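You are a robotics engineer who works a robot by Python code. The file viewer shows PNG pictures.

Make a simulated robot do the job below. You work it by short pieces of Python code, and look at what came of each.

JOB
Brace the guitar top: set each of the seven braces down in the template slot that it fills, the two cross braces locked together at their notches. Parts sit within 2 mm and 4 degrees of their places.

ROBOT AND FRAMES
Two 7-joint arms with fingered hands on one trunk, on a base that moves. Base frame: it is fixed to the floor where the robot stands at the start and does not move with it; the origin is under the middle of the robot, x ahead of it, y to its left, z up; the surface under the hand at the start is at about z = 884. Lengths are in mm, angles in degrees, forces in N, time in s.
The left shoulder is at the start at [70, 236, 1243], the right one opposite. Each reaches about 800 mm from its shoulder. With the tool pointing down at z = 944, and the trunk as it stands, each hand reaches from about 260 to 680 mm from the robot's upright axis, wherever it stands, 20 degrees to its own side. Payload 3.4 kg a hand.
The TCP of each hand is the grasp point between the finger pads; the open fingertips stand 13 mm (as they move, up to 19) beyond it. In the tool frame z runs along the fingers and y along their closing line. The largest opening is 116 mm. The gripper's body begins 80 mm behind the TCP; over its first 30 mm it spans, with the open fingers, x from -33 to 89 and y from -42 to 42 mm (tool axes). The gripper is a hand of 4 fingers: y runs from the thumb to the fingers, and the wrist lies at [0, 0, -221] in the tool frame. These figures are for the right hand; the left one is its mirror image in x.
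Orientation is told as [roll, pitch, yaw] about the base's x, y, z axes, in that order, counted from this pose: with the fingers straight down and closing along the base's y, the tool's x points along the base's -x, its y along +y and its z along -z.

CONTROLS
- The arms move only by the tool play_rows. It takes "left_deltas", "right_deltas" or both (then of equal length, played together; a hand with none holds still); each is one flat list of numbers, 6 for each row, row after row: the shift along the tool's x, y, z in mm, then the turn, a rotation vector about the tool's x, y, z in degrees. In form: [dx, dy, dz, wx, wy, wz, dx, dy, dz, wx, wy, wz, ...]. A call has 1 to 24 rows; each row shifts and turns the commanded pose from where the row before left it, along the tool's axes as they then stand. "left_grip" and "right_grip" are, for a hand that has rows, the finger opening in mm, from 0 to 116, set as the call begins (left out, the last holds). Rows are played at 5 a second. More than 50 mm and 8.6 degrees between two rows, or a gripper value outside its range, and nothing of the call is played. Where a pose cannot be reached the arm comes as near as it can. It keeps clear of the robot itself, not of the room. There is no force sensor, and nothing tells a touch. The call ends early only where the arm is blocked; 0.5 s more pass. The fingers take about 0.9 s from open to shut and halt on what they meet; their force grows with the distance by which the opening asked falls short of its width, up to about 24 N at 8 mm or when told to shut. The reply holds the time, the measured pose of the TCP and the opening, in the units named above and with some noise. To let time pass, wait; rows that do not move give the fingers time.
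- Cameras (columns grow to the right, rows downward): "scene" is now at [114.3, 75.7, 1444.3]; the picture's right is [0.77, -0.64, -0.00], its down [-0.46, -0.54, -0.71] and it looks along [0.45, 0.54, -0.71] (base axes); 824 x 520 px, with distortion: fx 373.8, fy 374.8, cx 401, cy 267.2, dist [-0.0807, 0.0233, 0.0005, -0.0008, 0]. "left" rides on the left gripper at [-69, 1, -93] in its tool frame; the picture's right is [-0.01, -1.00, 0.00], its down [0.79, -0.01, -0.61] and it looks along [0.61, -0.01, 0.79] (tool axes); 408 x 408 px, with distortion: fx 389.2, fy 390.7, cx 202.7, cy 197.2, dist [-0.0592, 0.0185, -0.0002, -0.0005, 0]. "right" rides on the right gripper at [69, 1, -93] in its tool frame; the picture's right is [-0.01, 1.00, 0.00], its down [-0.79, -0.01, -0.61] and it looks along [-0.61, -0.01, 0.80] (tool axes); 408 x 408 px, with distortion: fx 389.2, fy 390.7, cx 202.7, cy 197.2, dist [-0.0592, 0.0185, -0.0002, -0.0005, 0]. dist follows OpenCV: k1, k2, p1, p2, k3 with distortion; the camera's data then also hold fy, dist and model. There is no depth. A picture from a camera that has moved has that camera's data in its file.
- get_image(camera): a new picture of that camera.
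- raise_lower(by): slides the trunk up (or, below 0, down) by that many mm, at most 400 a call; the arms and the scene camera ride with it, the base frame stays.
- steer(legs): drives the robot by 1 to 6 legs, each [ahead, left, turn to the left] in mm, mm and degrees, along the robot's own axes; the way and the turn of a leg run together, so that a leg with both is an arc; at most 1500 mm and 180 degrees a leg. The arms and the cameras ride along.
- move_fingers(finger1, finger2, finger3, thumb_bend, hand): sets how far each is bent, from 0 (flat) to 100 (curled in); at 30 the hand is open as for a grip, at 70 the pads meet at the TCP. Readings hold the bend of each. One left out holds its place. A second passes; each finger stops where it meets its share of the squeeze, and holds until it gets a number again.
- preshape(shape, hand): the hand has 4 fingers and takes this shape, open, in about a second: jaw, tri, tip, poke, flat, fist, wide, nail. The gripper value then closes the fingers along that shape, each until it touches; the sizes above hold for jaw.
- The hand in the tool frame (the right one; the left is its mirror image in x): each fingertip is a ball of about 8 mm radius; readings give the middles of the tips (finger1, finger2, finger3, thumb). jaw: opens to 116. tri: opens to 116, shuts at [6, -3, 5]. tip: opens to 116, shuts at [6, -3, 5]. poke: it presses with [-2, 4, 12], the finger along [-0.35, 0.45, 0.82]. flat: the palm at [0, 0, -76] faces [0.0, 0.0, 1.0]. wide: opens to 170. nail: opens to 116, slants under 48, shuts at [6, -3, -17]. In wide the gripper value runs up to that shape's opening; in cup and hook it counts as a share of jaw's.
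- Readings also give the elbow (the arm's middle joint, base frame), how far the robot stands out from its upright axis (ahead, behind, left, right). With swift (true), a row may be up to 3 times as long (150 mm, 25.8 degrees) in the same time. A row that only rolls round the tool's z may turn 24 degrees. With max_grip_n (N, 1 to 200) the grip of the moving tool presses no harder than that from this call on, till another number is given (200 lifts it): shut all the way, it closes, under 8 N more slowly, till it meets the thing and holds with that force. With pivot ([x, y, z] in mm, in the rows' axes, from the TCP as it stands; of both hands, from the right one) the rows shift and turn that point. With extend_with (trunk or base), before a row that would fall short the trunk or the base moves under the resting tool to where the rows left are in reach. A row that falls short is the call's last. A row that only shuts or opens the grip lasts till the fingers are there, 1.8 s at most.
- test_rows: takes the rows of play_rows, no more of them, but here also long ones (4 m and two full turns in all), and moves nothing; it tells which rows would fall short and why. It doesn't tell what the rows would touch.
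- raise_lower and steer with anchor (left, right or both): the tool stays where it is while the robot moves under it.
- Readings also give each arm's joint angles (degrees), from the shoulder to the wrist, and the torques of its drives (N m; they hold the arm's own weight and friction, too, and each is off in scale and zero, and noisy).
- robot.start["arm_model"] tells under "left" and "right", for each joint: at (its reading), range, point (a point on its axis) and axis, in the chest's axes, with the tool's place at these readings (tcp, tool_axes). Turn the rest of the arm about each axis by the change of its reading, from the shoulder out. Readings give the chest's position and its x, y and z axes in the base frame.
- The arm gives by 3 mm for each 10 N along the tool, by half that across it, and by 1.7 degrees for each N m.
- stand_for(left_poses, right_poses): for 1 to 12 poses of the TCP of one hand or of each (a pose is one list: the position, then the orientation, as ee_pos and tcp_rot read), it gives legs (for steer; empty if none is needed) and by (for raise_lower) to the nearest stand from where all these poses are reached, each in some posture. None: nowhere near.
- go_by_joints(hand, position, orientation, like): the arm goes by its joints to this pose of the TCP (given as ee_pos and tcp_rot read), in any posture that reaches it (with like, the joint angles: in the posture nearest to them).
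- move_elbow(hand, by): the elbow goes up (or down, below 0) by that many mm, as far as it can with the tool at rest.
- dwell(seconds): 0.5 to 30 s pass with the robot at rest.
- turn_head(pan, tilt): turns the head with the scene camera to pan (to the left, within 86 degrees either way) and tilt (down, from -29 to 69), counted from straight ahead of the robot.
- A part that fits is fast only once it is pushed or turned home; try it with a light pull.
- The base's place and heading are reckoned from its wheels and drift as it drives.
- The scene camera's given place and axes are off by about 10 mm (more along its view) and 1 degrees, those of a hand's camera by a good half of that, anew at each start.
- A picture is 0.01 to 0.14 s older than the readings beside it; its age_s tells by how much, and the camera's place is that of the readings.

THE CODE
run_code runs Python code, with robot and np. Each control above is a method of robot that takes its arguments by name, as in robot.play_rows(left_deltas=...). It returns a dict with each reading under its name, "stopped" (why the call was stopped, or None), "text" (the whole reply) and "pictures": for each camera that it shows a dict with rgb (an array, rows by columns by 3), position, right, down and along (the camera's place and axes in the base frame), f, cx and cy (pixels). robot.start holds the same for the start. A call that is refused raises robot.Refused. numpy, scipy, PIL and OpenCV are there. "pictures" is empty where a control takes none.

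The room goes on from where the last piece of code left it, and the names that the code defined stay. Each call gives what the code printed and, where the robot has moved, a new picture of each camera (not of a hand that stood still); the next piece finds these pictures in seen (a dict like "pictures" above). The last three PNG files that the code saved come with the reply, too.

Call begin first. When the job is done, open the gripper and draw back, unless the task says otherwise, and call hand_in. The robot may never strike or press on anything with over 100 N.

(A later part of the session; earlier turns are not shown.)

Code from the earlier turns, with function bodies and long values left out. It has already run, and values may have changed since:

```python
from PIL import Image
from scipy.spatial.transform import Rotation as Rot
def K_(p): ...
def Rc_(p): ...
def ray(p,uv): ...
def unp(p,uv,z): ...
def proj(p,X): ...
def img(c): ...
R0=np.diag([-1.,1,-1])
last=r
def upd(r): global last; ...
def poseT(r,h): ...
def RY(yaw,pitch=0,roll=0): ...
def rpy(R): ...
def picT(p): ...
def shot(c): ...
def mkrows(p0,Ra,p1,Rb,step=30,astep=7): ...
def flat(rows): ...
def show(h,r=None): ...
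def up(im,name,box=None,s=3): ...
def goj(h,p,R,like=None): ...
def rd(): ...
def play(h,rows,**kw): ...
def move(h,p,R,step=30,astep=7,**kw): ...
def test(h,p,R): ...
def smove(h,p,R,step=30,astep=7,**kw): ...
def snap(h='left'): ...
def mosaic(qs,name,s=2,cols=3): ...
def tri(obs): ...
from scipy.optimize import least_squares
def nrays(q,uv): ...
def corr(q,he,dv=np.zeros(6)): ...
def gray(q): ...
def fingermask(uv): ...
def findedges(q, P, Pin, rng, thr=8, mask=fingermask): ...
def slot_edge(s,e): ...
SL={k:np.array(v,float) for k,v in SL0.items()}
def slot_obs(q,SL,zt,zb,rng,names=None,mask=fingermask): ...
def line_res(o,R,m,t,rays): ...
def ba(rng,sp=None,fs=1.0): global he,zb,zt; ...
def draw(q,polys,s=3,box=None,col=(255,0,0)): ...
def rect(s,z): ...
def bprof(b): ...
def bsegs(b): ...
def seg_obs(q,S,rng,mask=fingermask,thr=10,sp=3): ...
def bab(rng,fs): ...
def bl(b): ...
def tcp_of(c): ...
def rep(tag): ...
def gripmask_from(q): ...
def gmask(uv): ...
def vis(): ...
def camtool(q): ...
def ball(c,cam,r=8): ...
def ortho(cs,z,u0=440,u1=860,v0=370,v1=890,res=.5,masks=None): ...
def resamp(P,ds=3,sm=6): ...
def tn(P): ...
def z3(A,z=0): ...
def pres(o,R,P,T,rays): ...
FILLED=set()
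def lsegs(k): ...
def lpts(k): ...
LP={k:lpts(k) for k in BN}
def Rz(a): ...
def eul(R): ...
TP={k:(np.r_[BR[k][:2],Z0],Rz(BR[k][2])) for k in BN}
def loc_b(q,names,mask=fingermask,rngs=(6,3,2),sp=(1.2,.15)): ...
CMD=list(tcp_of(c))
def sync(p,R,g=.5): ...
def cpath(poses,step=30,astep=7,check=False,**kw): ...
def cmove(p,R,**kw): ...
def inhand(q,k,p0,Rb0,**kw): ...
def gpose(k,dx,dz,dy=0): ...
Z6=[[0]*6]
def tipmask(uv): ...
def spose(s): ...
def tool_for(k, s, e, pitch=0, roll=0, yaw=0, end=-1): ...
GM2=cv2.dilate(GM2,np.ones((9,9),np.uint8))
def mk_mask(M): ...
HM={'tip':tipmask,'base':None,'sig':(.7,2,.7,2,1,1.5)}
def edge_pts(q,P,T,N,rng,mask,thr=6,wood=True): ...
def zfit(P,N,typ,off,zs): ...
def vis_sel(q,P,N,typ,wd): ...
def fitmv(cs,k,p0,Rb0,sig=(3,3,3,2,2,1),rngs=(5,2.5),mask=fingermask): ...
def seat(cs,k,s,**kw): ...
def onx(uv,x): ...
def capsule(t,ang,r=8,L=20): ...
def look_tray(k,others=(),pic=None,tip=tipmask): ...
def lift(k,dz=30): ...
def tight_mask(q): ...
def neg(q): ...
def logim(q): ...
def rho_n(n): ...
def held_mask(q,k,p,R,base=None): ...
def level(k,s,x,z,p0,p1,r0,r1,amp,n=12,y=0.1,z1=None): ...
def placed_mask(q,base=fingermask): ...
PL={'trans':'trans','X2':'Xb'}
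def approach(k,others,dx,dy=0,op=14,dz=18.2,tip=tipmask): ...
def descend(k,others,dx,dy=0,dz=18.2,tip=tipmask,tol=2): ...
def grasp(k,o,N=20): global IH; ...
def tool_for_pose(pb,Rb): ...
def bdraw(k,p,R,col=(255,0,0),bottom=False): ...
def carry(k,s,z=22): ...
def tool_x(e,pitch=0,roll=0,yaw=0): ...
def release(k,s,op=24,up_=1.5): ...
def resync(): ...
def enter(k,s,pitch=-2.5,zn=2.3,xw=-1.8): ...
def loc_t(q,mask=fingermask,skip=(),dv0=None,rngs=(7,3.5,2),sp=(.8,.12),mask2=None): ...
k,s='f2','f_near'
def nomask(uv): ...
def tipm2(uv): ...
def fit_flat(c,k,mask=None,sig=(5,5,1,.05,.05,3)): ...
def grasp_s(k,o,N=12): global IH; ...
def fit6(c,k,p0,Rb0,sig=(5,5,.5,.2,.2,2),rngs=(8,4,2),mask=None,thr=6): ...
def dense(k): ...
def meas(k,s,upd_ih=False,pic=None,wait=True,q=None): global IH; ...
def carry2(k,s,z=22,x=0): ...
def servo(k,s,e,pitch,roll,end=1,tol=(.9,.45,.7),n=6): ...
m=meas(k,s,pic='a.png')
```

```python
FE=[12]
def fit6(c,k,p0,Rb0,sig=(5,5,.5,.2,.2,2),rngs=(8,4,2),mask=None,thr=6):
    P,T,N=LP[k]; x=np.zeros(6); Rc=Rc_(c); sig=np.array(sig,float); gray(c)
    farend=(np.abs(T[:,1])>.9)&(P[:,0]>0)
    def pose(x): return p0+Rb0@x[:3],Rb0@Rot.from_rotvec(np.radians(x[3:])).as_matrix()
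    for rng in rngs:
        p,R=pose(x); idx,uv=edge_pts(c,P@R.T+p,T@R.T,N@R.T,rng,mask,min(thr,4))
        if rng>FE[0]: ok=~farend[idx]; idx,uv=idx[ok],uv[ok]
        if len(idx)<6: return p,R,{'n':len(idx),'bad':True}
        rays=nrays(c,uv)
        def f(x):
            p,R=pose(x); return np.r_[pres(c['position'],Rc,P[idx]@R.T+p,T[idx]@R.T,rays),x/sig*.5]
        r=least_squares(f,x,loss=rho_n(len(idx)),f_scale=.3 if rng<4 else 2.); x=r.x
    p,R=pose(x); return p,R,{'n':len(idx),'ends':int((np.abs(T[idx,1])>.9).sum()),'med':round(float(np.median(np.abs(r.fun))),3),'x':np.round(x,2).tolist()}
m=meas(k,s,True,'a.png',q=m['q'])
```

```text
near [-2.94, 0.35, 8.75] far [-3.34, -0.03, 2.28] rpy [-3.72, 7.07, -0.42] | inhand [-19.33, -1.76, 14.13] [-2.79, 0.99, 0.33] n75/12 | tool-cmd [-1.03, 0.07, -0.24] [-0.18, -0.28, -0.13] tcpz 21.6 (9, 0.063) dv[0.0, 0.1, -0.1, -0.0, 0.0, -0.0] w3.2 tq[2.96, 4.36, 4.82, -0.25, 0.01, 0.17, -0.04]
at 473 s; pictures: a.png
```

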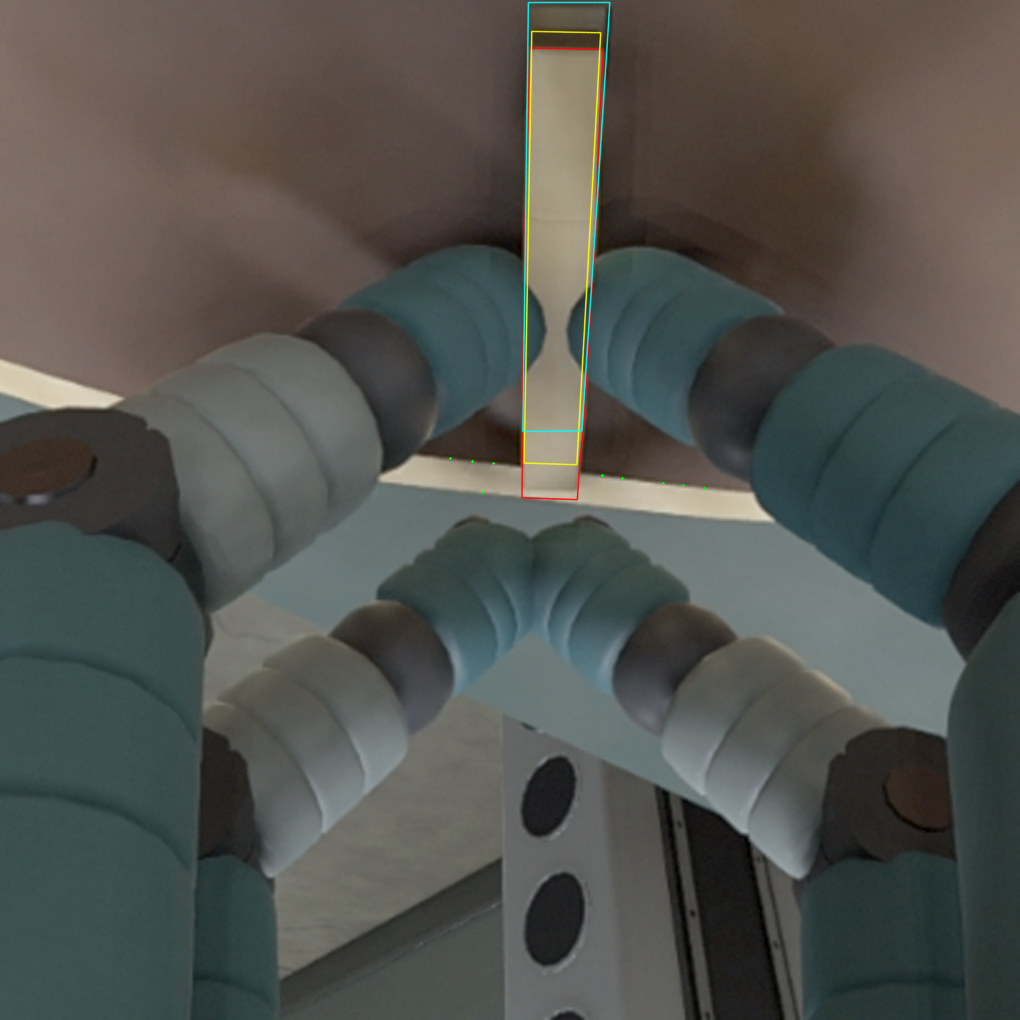

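```python
def tipm3(uv):
    y=uv[:,1]; return ((y>97)&(y<163))|(y>184)
HM['tip']=tipm3; HM['sig']=(1,2,.5,1.5,1,3)
IH=(np.array([-19.4,-1.6,14.6]),R0@Rot.from_euler('xyz',[-2.5,-.3,.4],degrees=True).as_matrix())
m=meas(k,s,True,q=m['q'])
cmove(CMD[0]+spose(s)[1]@[3.2,-.2,0],CMD[1],step=.6)
m=meas(k,s,False,'a.png')
```

```text
near [-2.79, 0.3, 7.68] far [-3.05, 0.01, 2.54] rpy [-3.58, 5.61, -0.32] | inhand [-19.6, -1.76, 14.51] [-2.66, -0.47, 0.41] n60/6 | tool-cmd [-1.03, 0.07, -0.24] [-0.18, -0.28, -0.13] tcpz 21.6 (9, 0.063) dv[0.0, 0.1, -0.1, -0.0, 0.0, -0.0] w3.2 tq[2.96, 4.36, 4.82, -0.25, 0.01, 0.17, -0.04]
near [-0.23, 0.31, 8.05] far [-0.53, 0.08, 2.43] rpy [-3.04, 6.13, -0.26] | inhand [-19.33, -1.13, 14.61] [-2.27, 0.06, 0.48] n59/6 | tool-cmd [-1.42, -0.35, -0.03] [-0.03, -0.29, -0.15] tcpz 21.8 (6, 0.099) dv[0.1, -0.7, -0.0, 0.0, 0.0, -0.0] w1.9 tq[3.5, 4.0, 5.32, -0.17, -0.08, -0.21, -0.05]
at 475 s; pictures: scene, a.png
```

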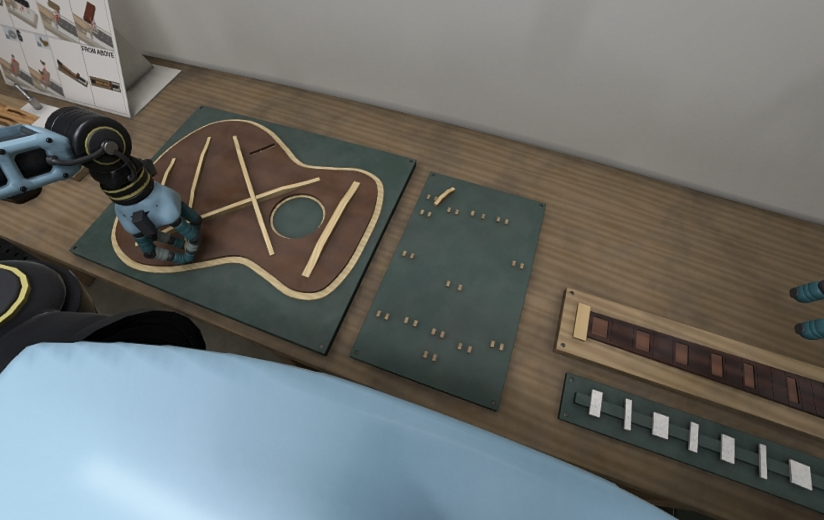

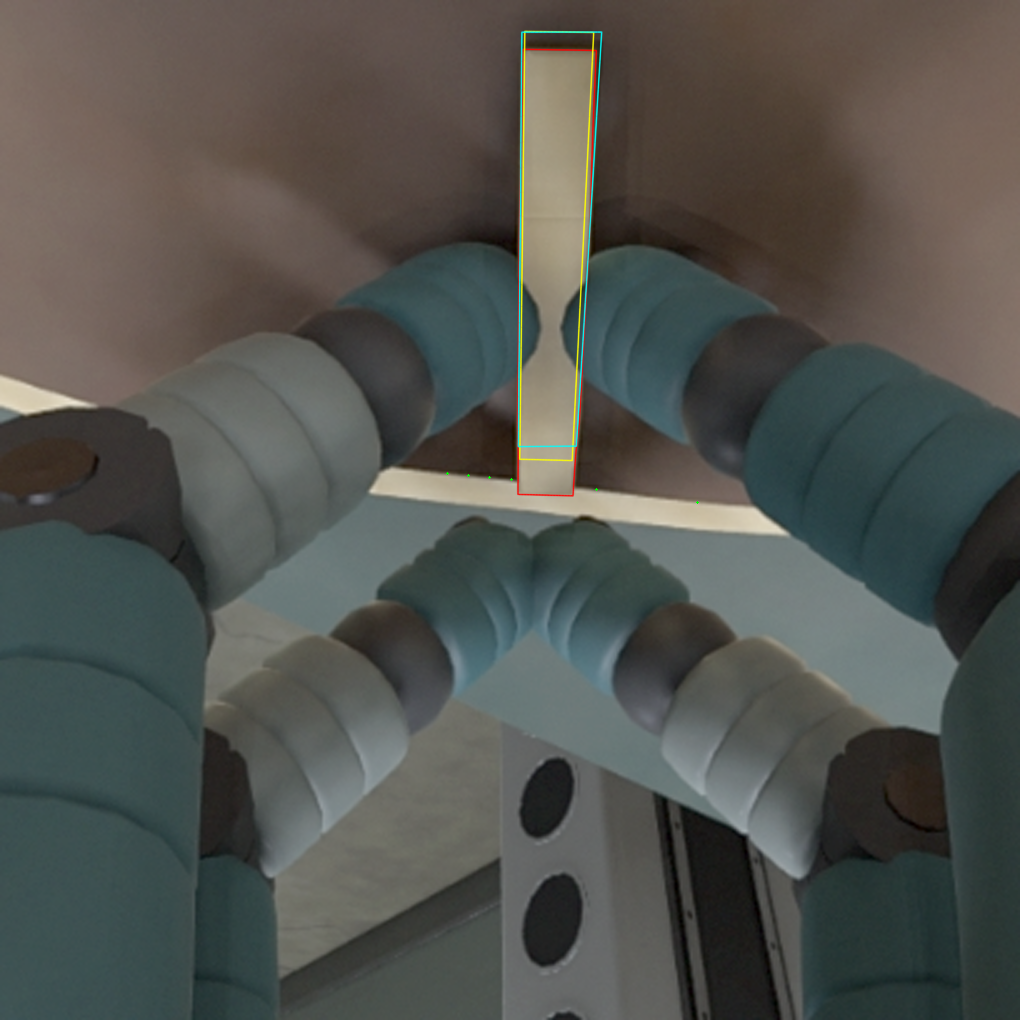

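```python
IH=m['ih']
cmove(*tool_for(k,s,[1.3,.25,3.1],pitch=3,roll=-1.5,end=1),step=.5,astep=.7)
m=meas(k,s,False)
cmove(*tool_for(k,s,[1.2,.25,4.1],pitch=0,roll=0,end=1),step=.5,astep=.7)
m=meas(k,s,False,'a.png')
```

```text
near [0.29, -0.22, 6.13] far [0.19, -0.29, 2.96] rpy [-1.43, 3.46, -0.07] | inhand [-19.04, -1.32, 14.87] [-2.39, 0.64, 0.47] n58/6 | tool-cmd [-0.83, -0.34, 0.28] [0.19, -0.12, -0.08] tcpz 20.4 (1, 0.028) dv[0.1, -0.4, 0.0, 0.0, 0.0, 0.0] w1.8 tq[3.3, 3.84, 5.19, -0.53, -0.32, -0.1, -0.04]
near [1.38, 0.55, 5.14] far [1.37, 0.54, 4.35] rpy [-0.29, 0.86, -0.01] | inhand [-19.36, -1.33, 14.97] [-2.58, 0.66, 0.75] n60/6 | tool-cmd [0.22, 0.58, 1.1] [0.02, 0.27, -0.3] tcpz 19.8 (0, 0) dv[0.0, 0.0, 0.0, 0.0, 0.0, 0.0] w1.8 tq[2.93, 4.39, 4.62, 0.0, -0.05, 0.06, -0.05]
at 479 s; pictures: scene, left, a.png
```

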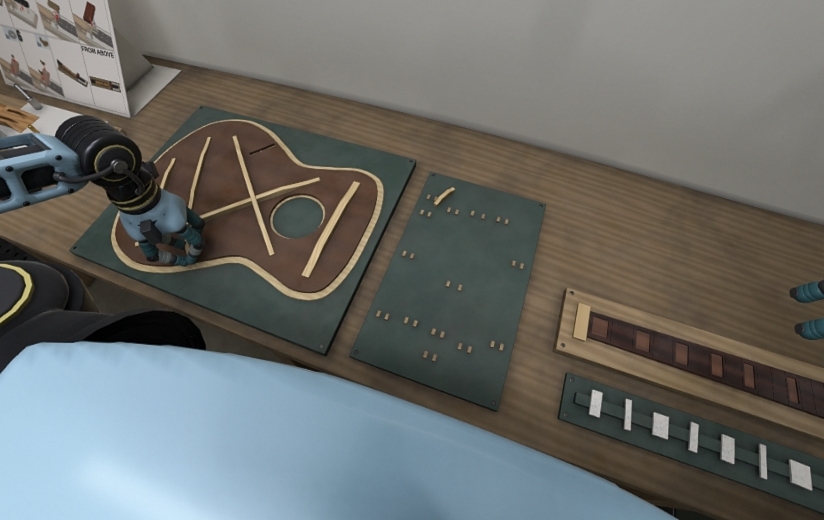

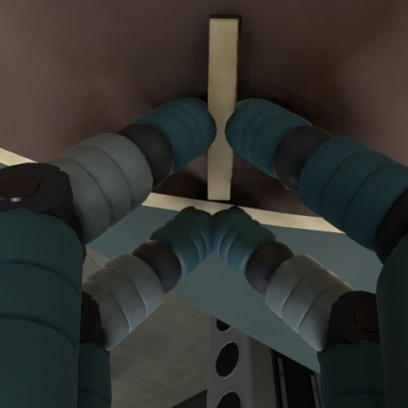

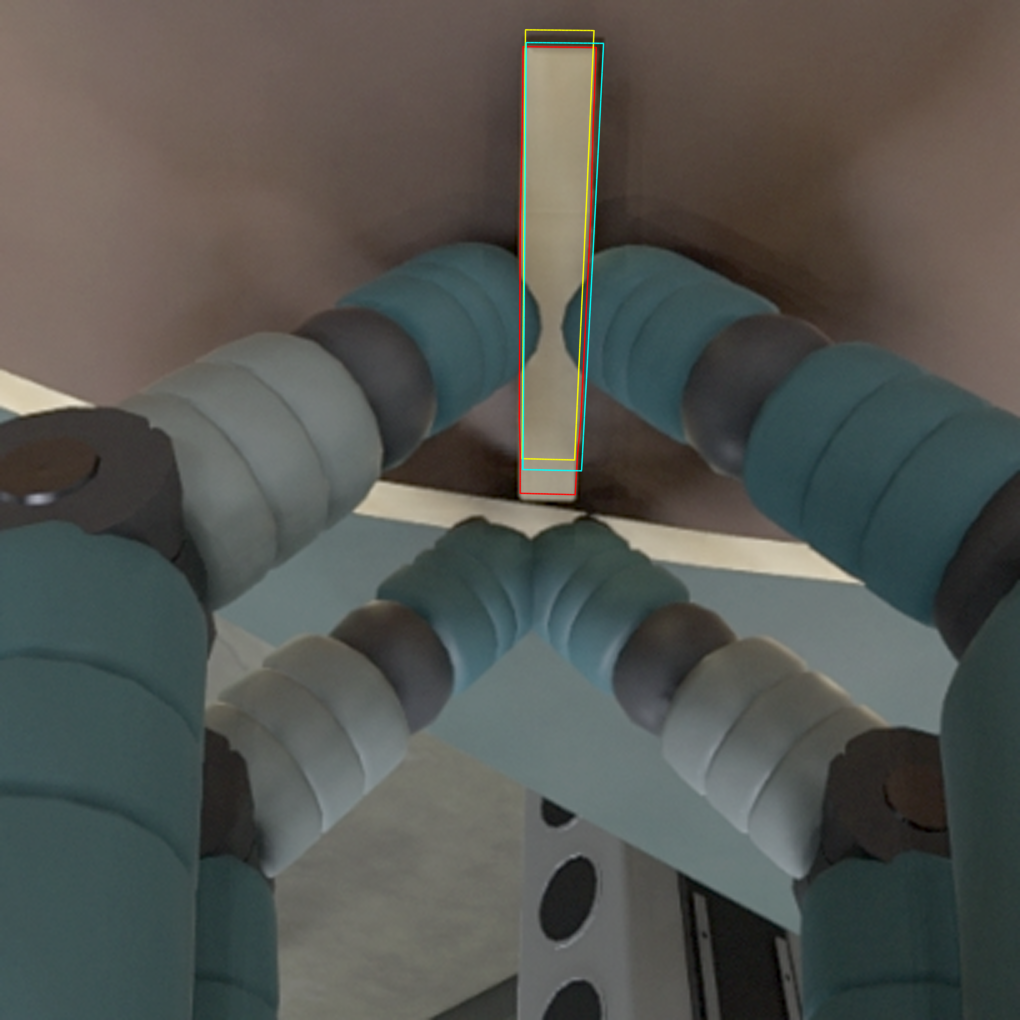

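```python
play('left',Z6*5,left_grip=24)
rd(); q=shot('left'); up(np.clip(255*(q['rgb']/255.)**.65,0,255).astype(np.uint8),'a.png',(120,0,320,240),4)
```

```text
at 482 s; pictures: scene, left, a.png
```

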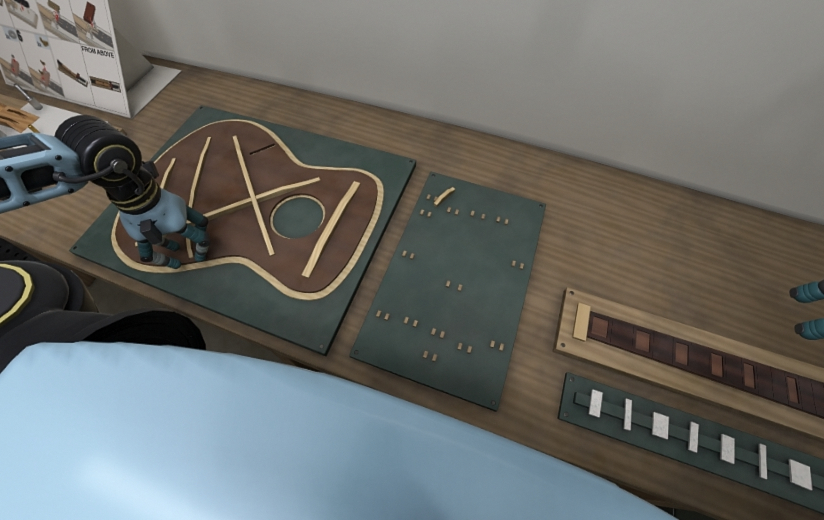

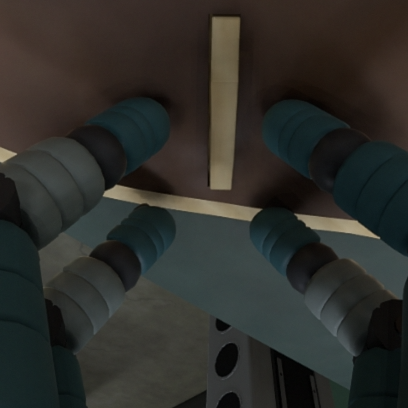

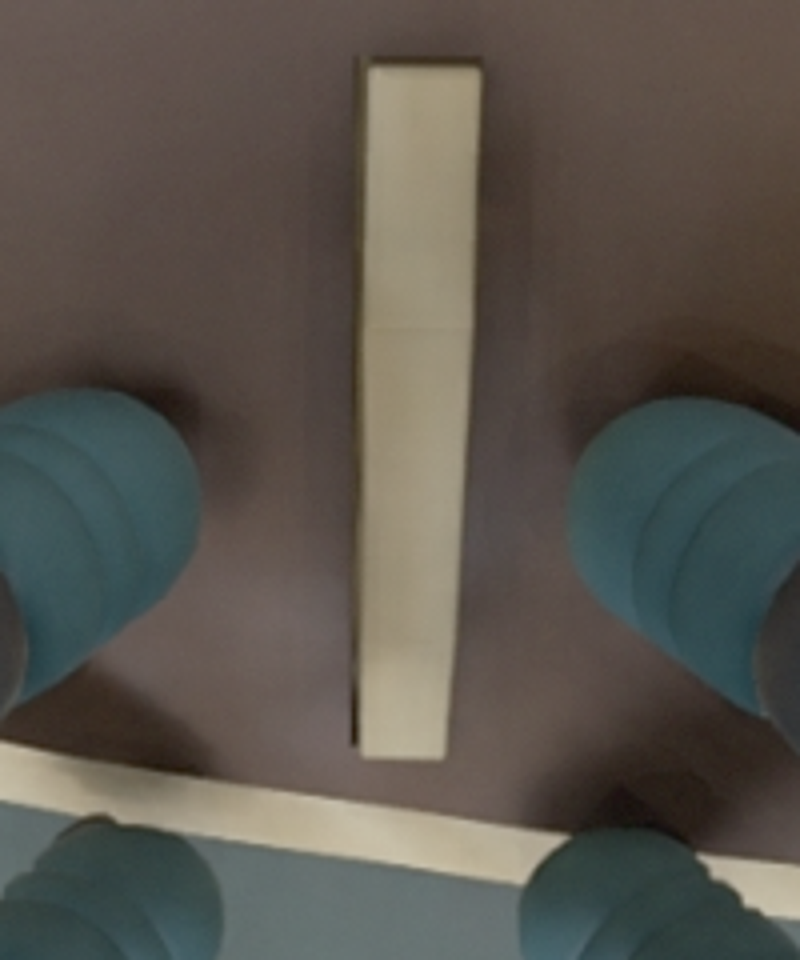

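```python
FILLED.add('f_near'); PL['f2']='f_near'
cmove(CMD[0]+[0,0,30],CMD[1],step=6)
cmove(CMD[0]+[0,0,50],RY(40),step=15); resync()
SL['f_far_r']=SL['f_far'].copy(); SL['f_far_r'][2]+=180
k,s='f1','f_far_r'; FE[0]=4
cmove([720,380,1000],RY(-20),check=True); resync()
o=approach(k,[],-19.3,op=18,tip=nomask); show('left')
```

```text
resync [ 0.2 -0.4 -0.9] [0.12, -0.16, -0.21]
resync [ 0.5 -0.2 -0.8] [0.06, -0.05, -0.11]
f1 tool rel brace [-20.4, -0.26, 72.97] rpy [0.03, 0.19, 0.21] {'n': 96, 'ends': 6, 'med': 0.072, 'x': [-0.35, 0.8, 0.26, 0.0, -0.0, 0.02]} None 18.3
f1 tool rel brace [-18.45, -0.54, 34.2] rpy [-0.21, -0.04, -0.26] {'n': 118, 'ends': 12, 'med': 0.068, 'x': [-0.28, 1.79, -0.65, 0.0, -0.0, 0.1]} None 18.3
left p [767.7 303.2 925.9] rpy [-0.3, 0.0, -24.3] w 18.3 J [73.2, 25.5, -82.6, 77.1, -104.5, 86.4, -63.2]
at 495 s; pictures: scene, left, a.png
```

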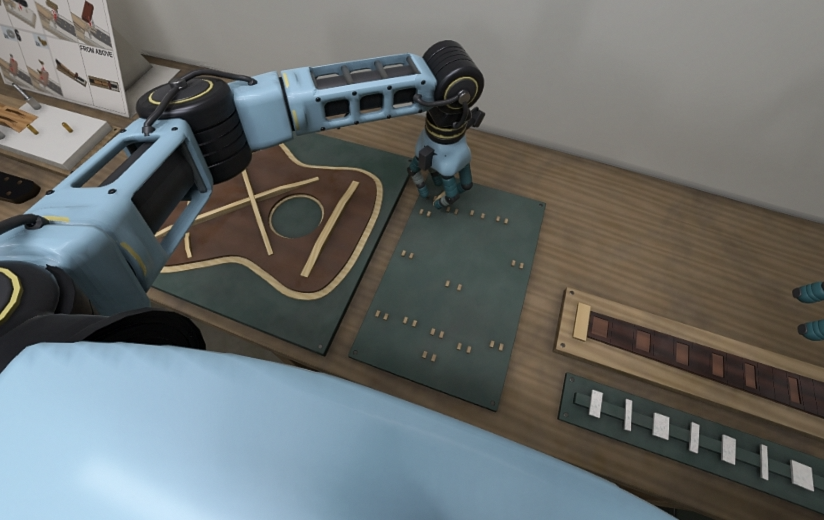

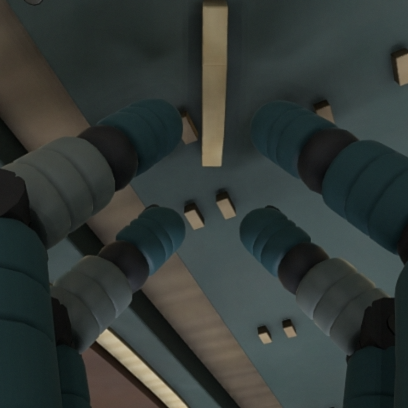

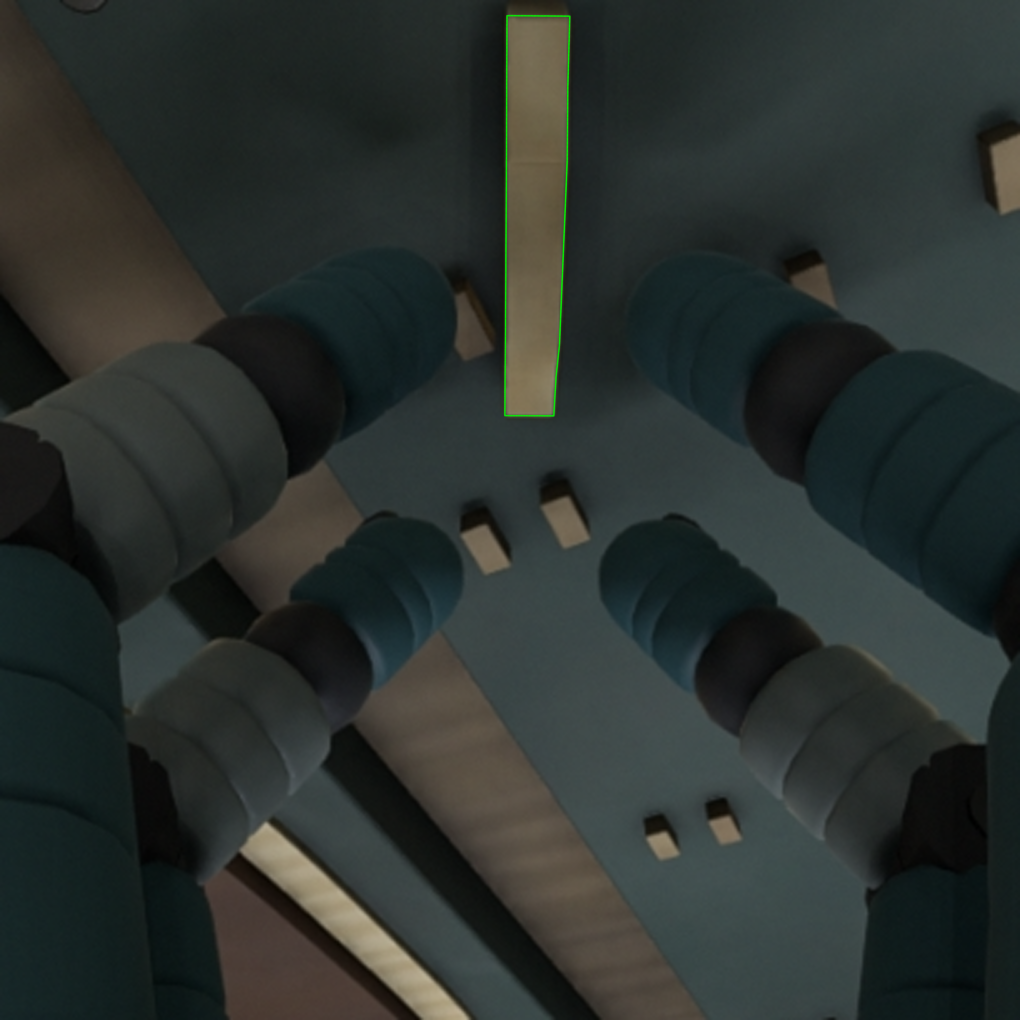

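```python
c=o['c']; 
for uv in[(184,114),(189,143),(217,194),(228,193),(185,207),(196,205)]:
    print(uv,(o['R'].T@(unp(c,[uv],o['p'][2]+4)[0]-o['p']))[:2])
HM['tip']=tipm2
o=descend(k,[],-18.3,dz=15.5,tip=nomask)
if abs(o['rel'][2]-15.5)>.6:
    cmove(CMD[0]+[0,0,15.5-o['rel'][2]],CMD[1]); o=look_tray(k,[],tip=nomask)
print(last['left_fingertips'],last['left_joint torques'])
```

```text
(184, 114) [-8.1  9.4]
(189, 143) [-19.1   7.9]
(217, 194) [-41.5  -2.6]
(228, 193) [-41.   -6.8]
(185, 207) [-48.    9.9]
(196, 205) [-46.9   5.5]
f1 tool rel brace [-17.83, 0.26, 24.19] rpy [0.03, -0.12, 0.15] {'n': 118, 'ends': 12, 'med': 0.099, 'x': [0.48, 0.14, -0.23, -0.0, -0.0, 0.14]} None 18.3
f1 tool rel brace [-18.45, 0.85, 15.24] rpy [0.04, -0.04, 0.13] {'n': 118, 'ends': 12, 'med': 0.21, 'x': [0.27, 1.23, -0.49, -0.0, -0.0, 0.04]} None 18.3
[[-18.6, 16.7, 3.6], [19.1, 17.0, 3.5], [18.8, -17.8, 3.7], [-18.1, -16.9, 4.9]] [14.71, 0.05, 5.39, 1.24, 0.01, -0.12, -0.06]
at 499 s; pictures: scene, left
```

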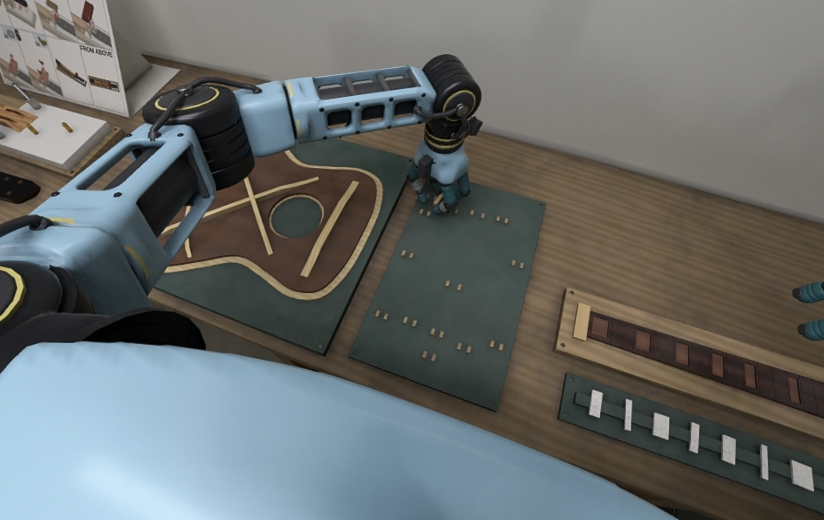

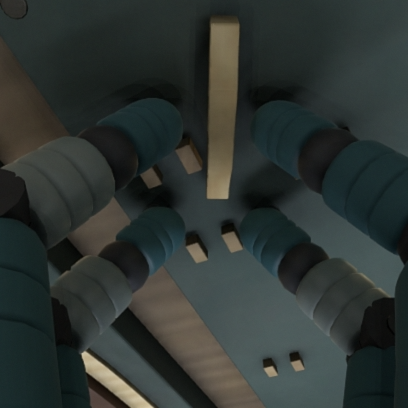

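```python
cmove(CMD[0]+TP[k][1]@[1.2,-.7,.3],CMD[1]); o=look_tray(k,[],tip=nomask)
def grasp_s(k,o,N=12):
    global IH
    ih0=(o['Rt'].T@(TP[k][0]-o['pt']),o['Rt'].T@TP[k][1]); print('before',ih0[0],eul(R0.T@ih0[1]))
    play('left',Z6*6,left_grip=0,max_grip_n=5)
    play('left',Z6*4,left_grip=0,max_grip_n=N); print(last['left_gripper_width'],last['left_fingertips'])
    cmove(CMD[0]+[0,0,8],CMD[1],step=2)
    rd(); q=shot('left'); p,R,inf=inhand(q,k,ih0[0]-[0,0,.7],ih0[1],sig=(1,2,1,2,1.5,3),mask=HM['tip'],rngs=(12,6,4,2)); print('lifted',p,eul(R0.T@R),inf,last['left_gripper_width'],last['left_fingertips'])
    IH=(p,R); Image.fromarray(draw(camtool(q),bdraw(k,*IH,bottom=True),4,(140,0,300,230))).save('a.png')
    return q
q=grasp_s(k,o)
```

```text
f1 tool rel brace [-16.99, -0.15, 16.21] rpy [0.05, -0.17, 0.11] {'n': 118, 'ends': 12, 'med': 0.153, 'x': [-0.02, 1.21, -0.31, -0.0, -0.0, 0.16]} None 18.3
before [-16.9   0.1  16.3] [-0.   0.2 -0.1]
1.6 [[-18.7, 10.0, 4.0], [19.3, 6.1, 2.8], [18.8, -5.4, 2.6], [-18.4, -6.7, 4.4]]
lifted [-17.2   1.3  15.8] [-1.8 -0.9 -0.9] {'n': 75, 'ends': 10, 'med': 0.088, 'x': [0.29, 1.24, -0.2, -1.74, -1.1, -0.8]} 1.6 [[-18.7, 10.0, 4.0], [19.3, 6.1, 2.8], [18.8, -5.4, 2.6], [-18.4, -6.7, 4.4]]
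at 505 s; pictures: scene, left, a.png
```

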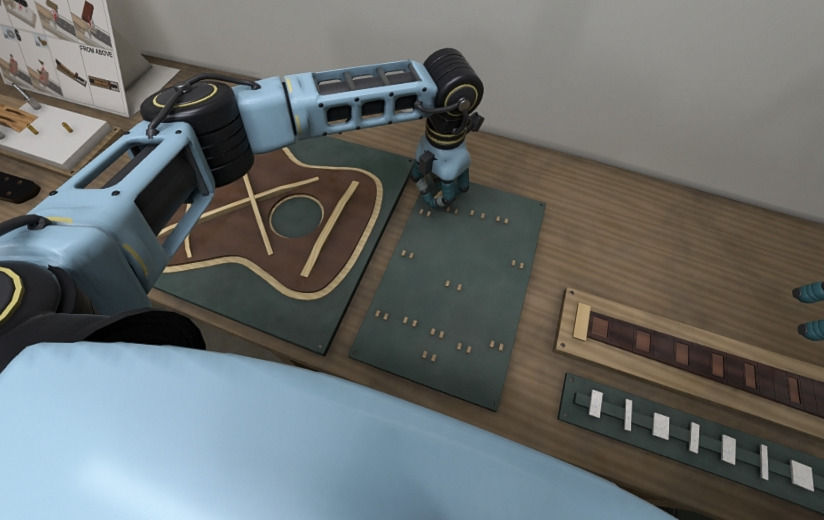

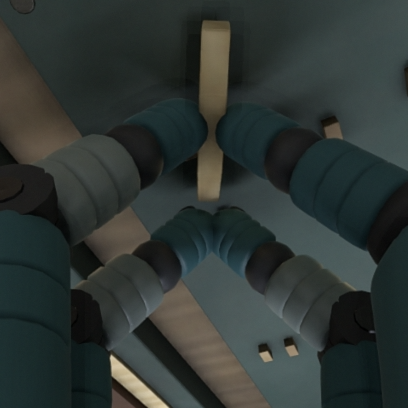

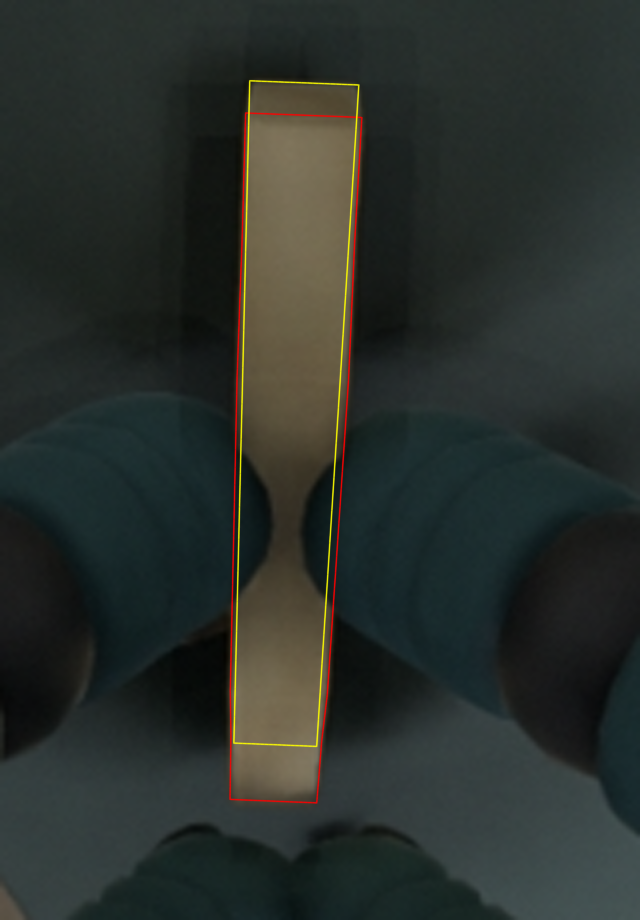

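```python
for i in range(3):
    upd(robot.dwell(seconds=4))
    cpath([(CMD[0]+[0,0,6],CMD[1]),(CMD[0],CMD[1])],step=6)
    q=shot('left'); p,R,inf=inhand(q,k,*IH,sig=(1,2,1,2,1.5,3),mask=HM['tip'],rngs=(8,4,2)); print(np.round(p,2).tolist(),eul(R0.T@R),inf['n'],inf['med'],last['left_fingertips'])
```

```text
[-16.85, 1.31, 15.71] [-2.  -1.7 -0.9] 77 0.07 [[-18.7, 10.0, 4.0], [19.3, 6.1, 2.8], [18.8, -5.4, 2.6], [-18.4, -6.7, 4.4]]
[-17.32, 1.3, 15.58] [-1.7 -1.2 -0.9] 76 0.081 [[-18.7, 10.0, 4.0], [19.3, 6.1, 2.8], [18.8, -5.4, 2.6], [-18.4, -6.7, 4.4]]
[-17.91, 0.96, 15.23] [-0.4 -3.1 -0.7] 77 0.144 [[-19.2, 9.0, 4.0], [19.3, 6.1, 2.8], [18.8, -5.4, 2.6], [-17.6, -7.8, 3.9]]
at 520 s; pictures: scene
```

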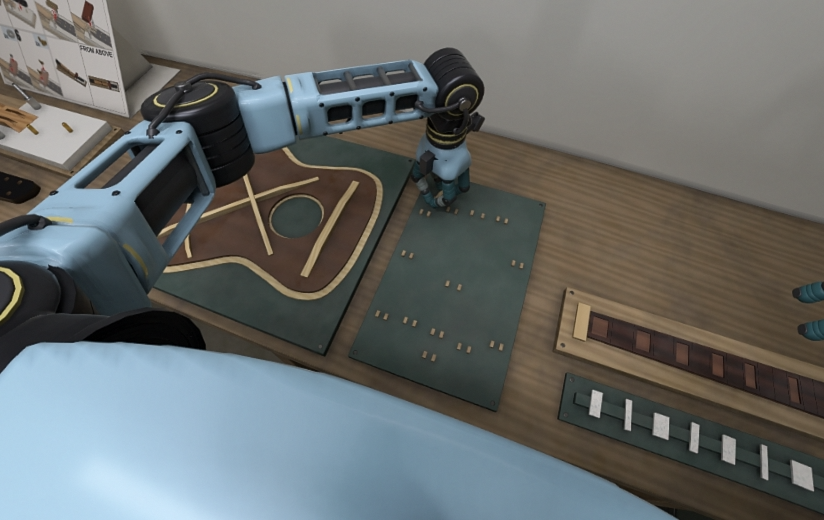

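```python
p,R,inf=inhand(q,k,*IH,sig=(1,2,1,2,1.5,3),mask=HM['tip'],rngs=(8,4,2)); IH=(p,R)
Image.fromarray(draw(camtool(q),bdraw(k,*IH,bottom=True),4,(140,0,300,230))).save('b.png')
cmove(CMD[0]+[0,0,65],CMD[1],step=10)
cmove([770,480,985],RY(58),step=20,astep=4,check=True)
FE[0]=12; HM['sig']=(1,2,.7,1.5,2,3)
m=carry2(k,s,26,-2); show('left')
```

```text
resync [-0.5  2.  -0.5] [-0.08, 0.22, 0.03]
near [-3.14, 1.44, 25.53] far [-3.19, 0.6, 23.52] rpy [0.56, 2.18, -0.92] | inhand [-17.25, 1.29, 15.4] [0.33, -1.02, -1.71] n70/12 | tool-cmd [-0.46, 0.71, -1.3] [-0.08, 0.1, 0.04] tcpz 40.9 (14, 0.116) dv[0.2, 0.3, -0.1, -0.0, 0.0, -0.0] w1.6 tq[12.85, 3.49, 4.83, 0.8, 0.03, -0.08, -0.06]
left p [782.8 664.3 942.2] rpy [0.2, 3.2, 140.5] w 1.6 J [67.7, 56.9, -67.9, 59.3, -99.8, 84.1, 50.8]
at 534 s; pictures: scene, left, b.png, a.png
```

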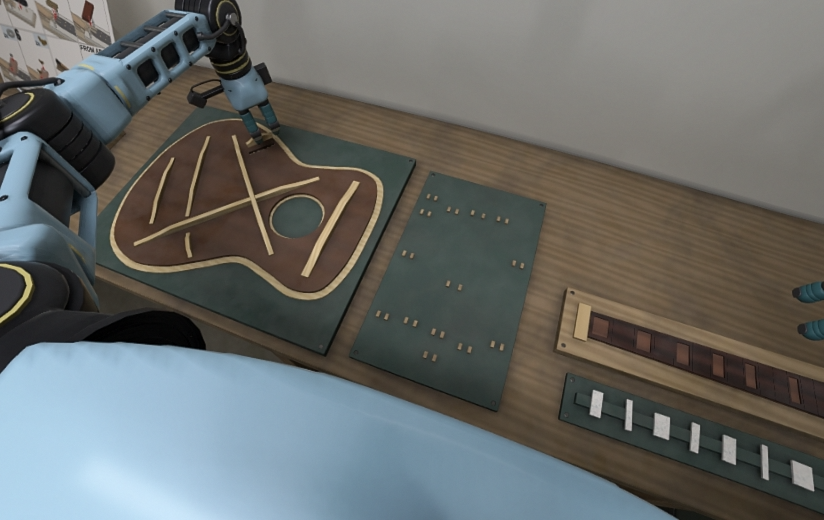

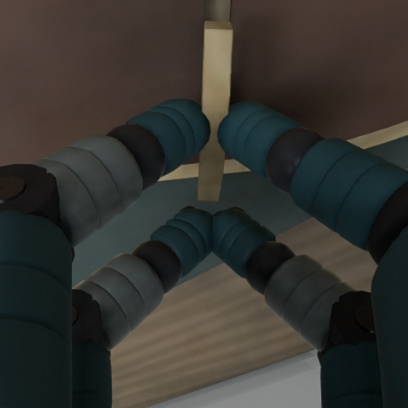

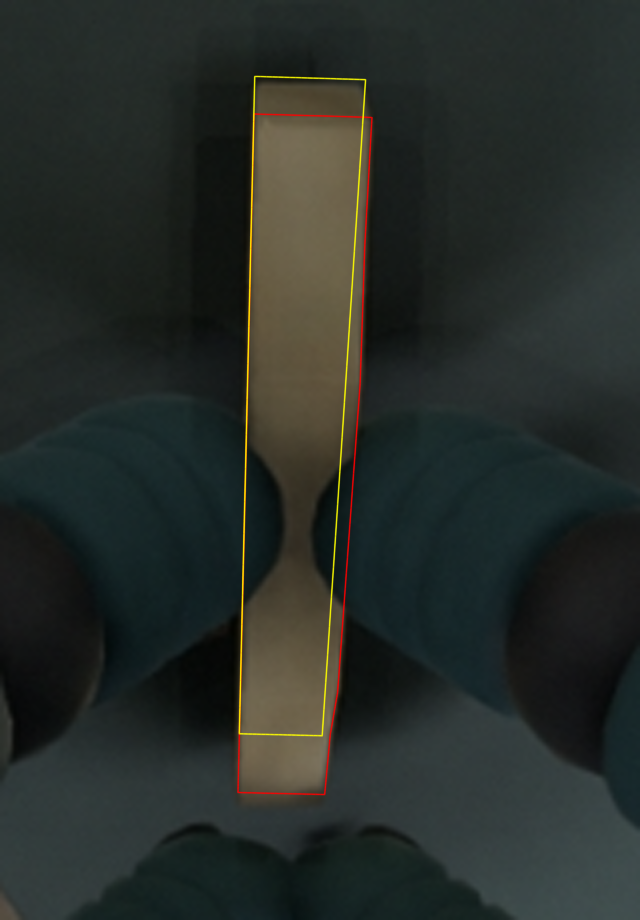

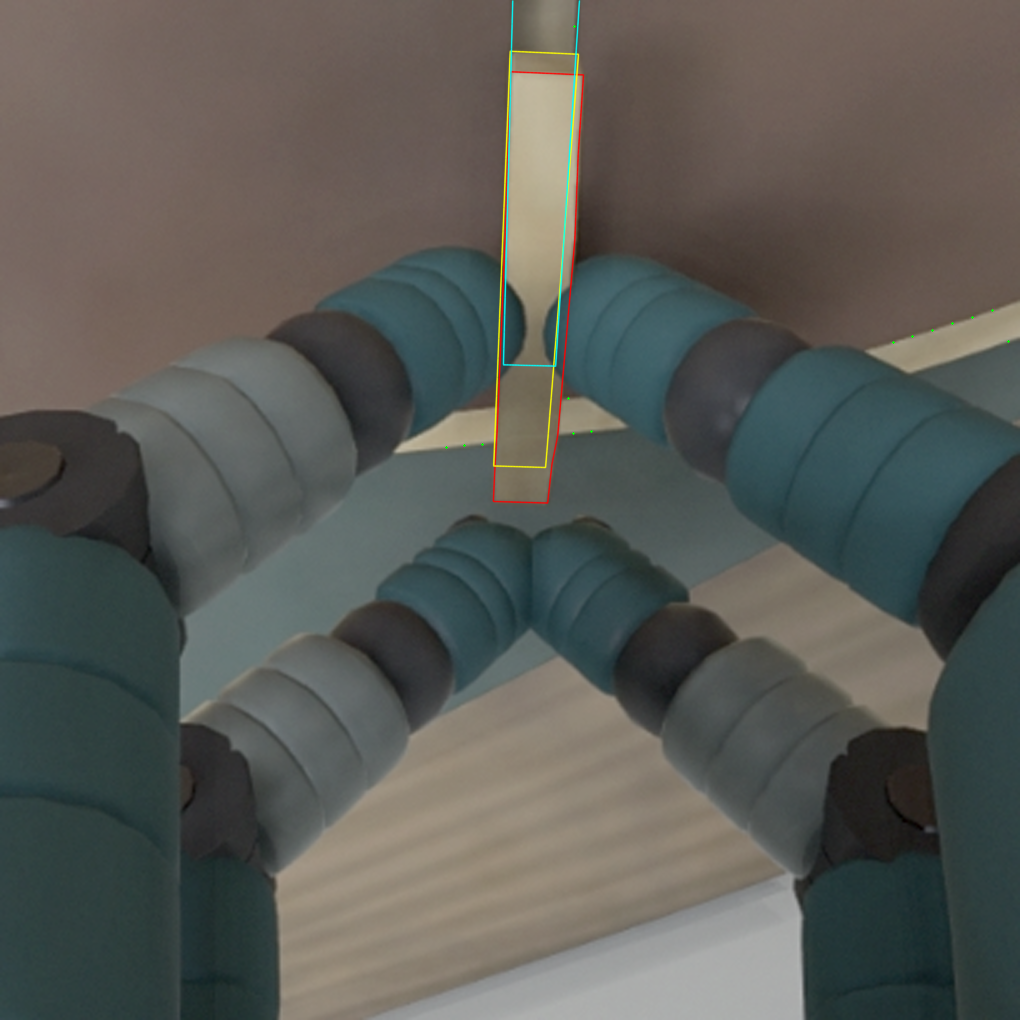

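```python
HM['tip']=tipm3; HM['sig']=(.7,2,.4,1.5,.6,3)
cmove(*tool_for(k,s,[-2.2,-.3,9],pitch=5,roll=-4,end=1),step=4,astep=2)
m=meas(k,s,True); sync(m['pt'],m['Rt'],.5)
m=servo(k,s,[-2.2,-.3,7],5,-4)
```

```text
near [-1.9, 0.91, 14.15] far [-2.11, 0.61, 9.46] rpy [-3.43, 5.11, -0.33] | inhand [-17.22, 1.43, 15.33] [0.98, -1.06, -2.05] n55/6 | tool-cmd [0.17, 0.92, 0.49] [-0.04, 0.16, 0.02] tcpz 29.0 (17, 0.158) dv[-0.6, -0.7, 1.8, 0.0, -0.0, 0.0] w1.6 tq[11.89, 4.27, 5.38, 0.71, -0.01, -0.18, -0.07]
near [-1.96, 0.05, 11.92] far [-2.19, 0.26, 6.95] rpy [-3.74, 5.41, 0.24] | inhand [-17.21, 1.44, 15.21] [1.17, -0.93, -2.04] n57/6 | tool-cmd [0.12, 0.35, 0.1] [0.06, 0.29, 0.23] tcpz 26.6 (16, 0.226) dv[0.1, -0.3, -0.7, -0.0, 0.0, 0.0] w1.6 tq[11.97, 4.39, 5.28, 0.7, -0.02, -0.18, -0.05]
near [-1.98, -0.06, 12.29] far [-2.18, 0.13, 7.68] rpy [-3.93, 5.02, 0.2] | inhand [-17.18, 1.44, 15.16] [1.14, -0.77, -2.09] n57/6 | tool-cmd [0.01, 0.23, 0.6] [0.11, -0.14, 0.25] tcpz 26.9 (15, 0.214) dv[0.7, -0.3, -0.4, -0.0, 0.0, 0.1] w1.6 tq[11.87, 4.04, 5.39, 0.67, -0.03, -0.18, -0.06]
at 538 s; pictures: scene, left, a.png
```

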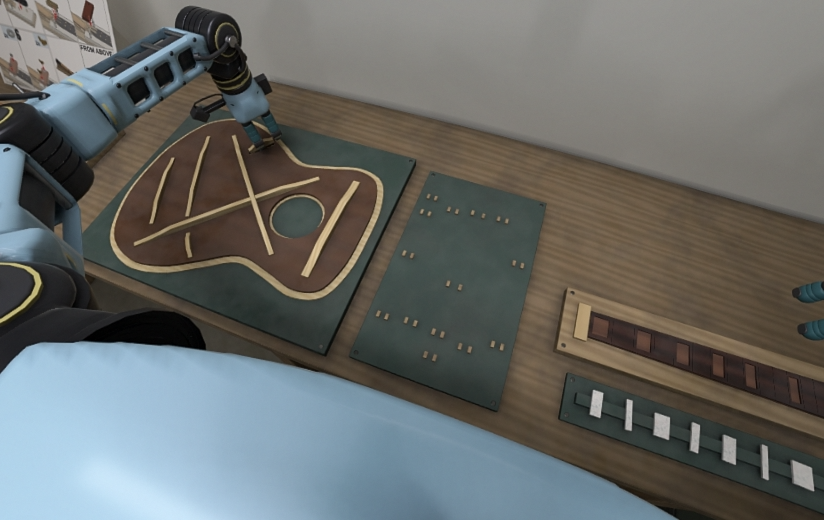

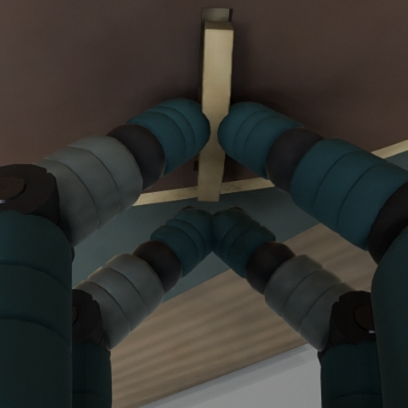

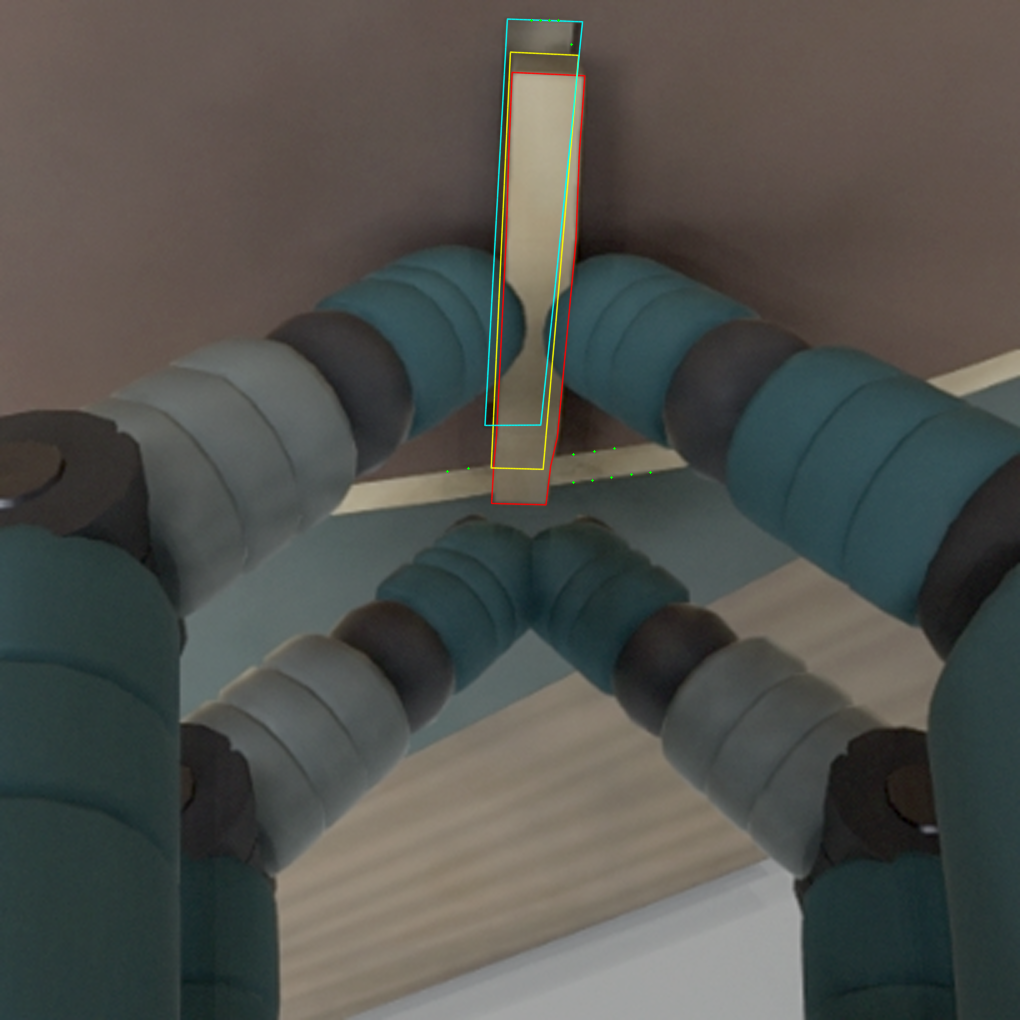

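```python
cmove(*tool_for(k,s,[-2.2,-.5,4.4],pitch=5,roll=-4,end=1),step=.8)
m=meas(k,s)
cmove(*tool_for(k,s,[-2.2,.2,2.8],pitch=5,roll=-3,end=1),step=.5)
m=meas(k,s,pic='a.png')
```

```text
near [-1.83, -1.17, 9.05] far [-2.08, 0.61, 4.19] rpy [-6.78, 5.3, 1.94] | inhand [-17.45, 1.71, 15.34] [-1.93, -0.64, -0.31] n57/6 | tool-cmd [-0.08, -0.12, 0.15] [0.11, 0.01, 0.16] tcpz 23.8 (10, 0.104) dv[0.2, -0.5, 0.7, 0.0, 0.0, 0.0] w1.9 tq[11.68, 4.23, 5.41, 0.66, -0.08, -0.25, -0.08]
near [-1.49, -0.35, 7.64] far [-1.69, 0.43, 3.14] rpy [-6.06, 4.9, 0.85] | inhand [-17.37, 1.72, 15.32] [-1.67, -0.62, -1.39] n58/6 | tool-cmd [0.26, -0.38, 0.42] [-0.32, -0.3, 0.19] tcpz 22.4 (9, 0.083) dv[0.6, 0.5, 0.0, -0.0, 0.0, 0.0] w1.7 tq[12.03, 4.17, 5.2, 0.4, -0.24, -0.31, -0.08]
at 541 s; pictures: scene, left, a.png
```

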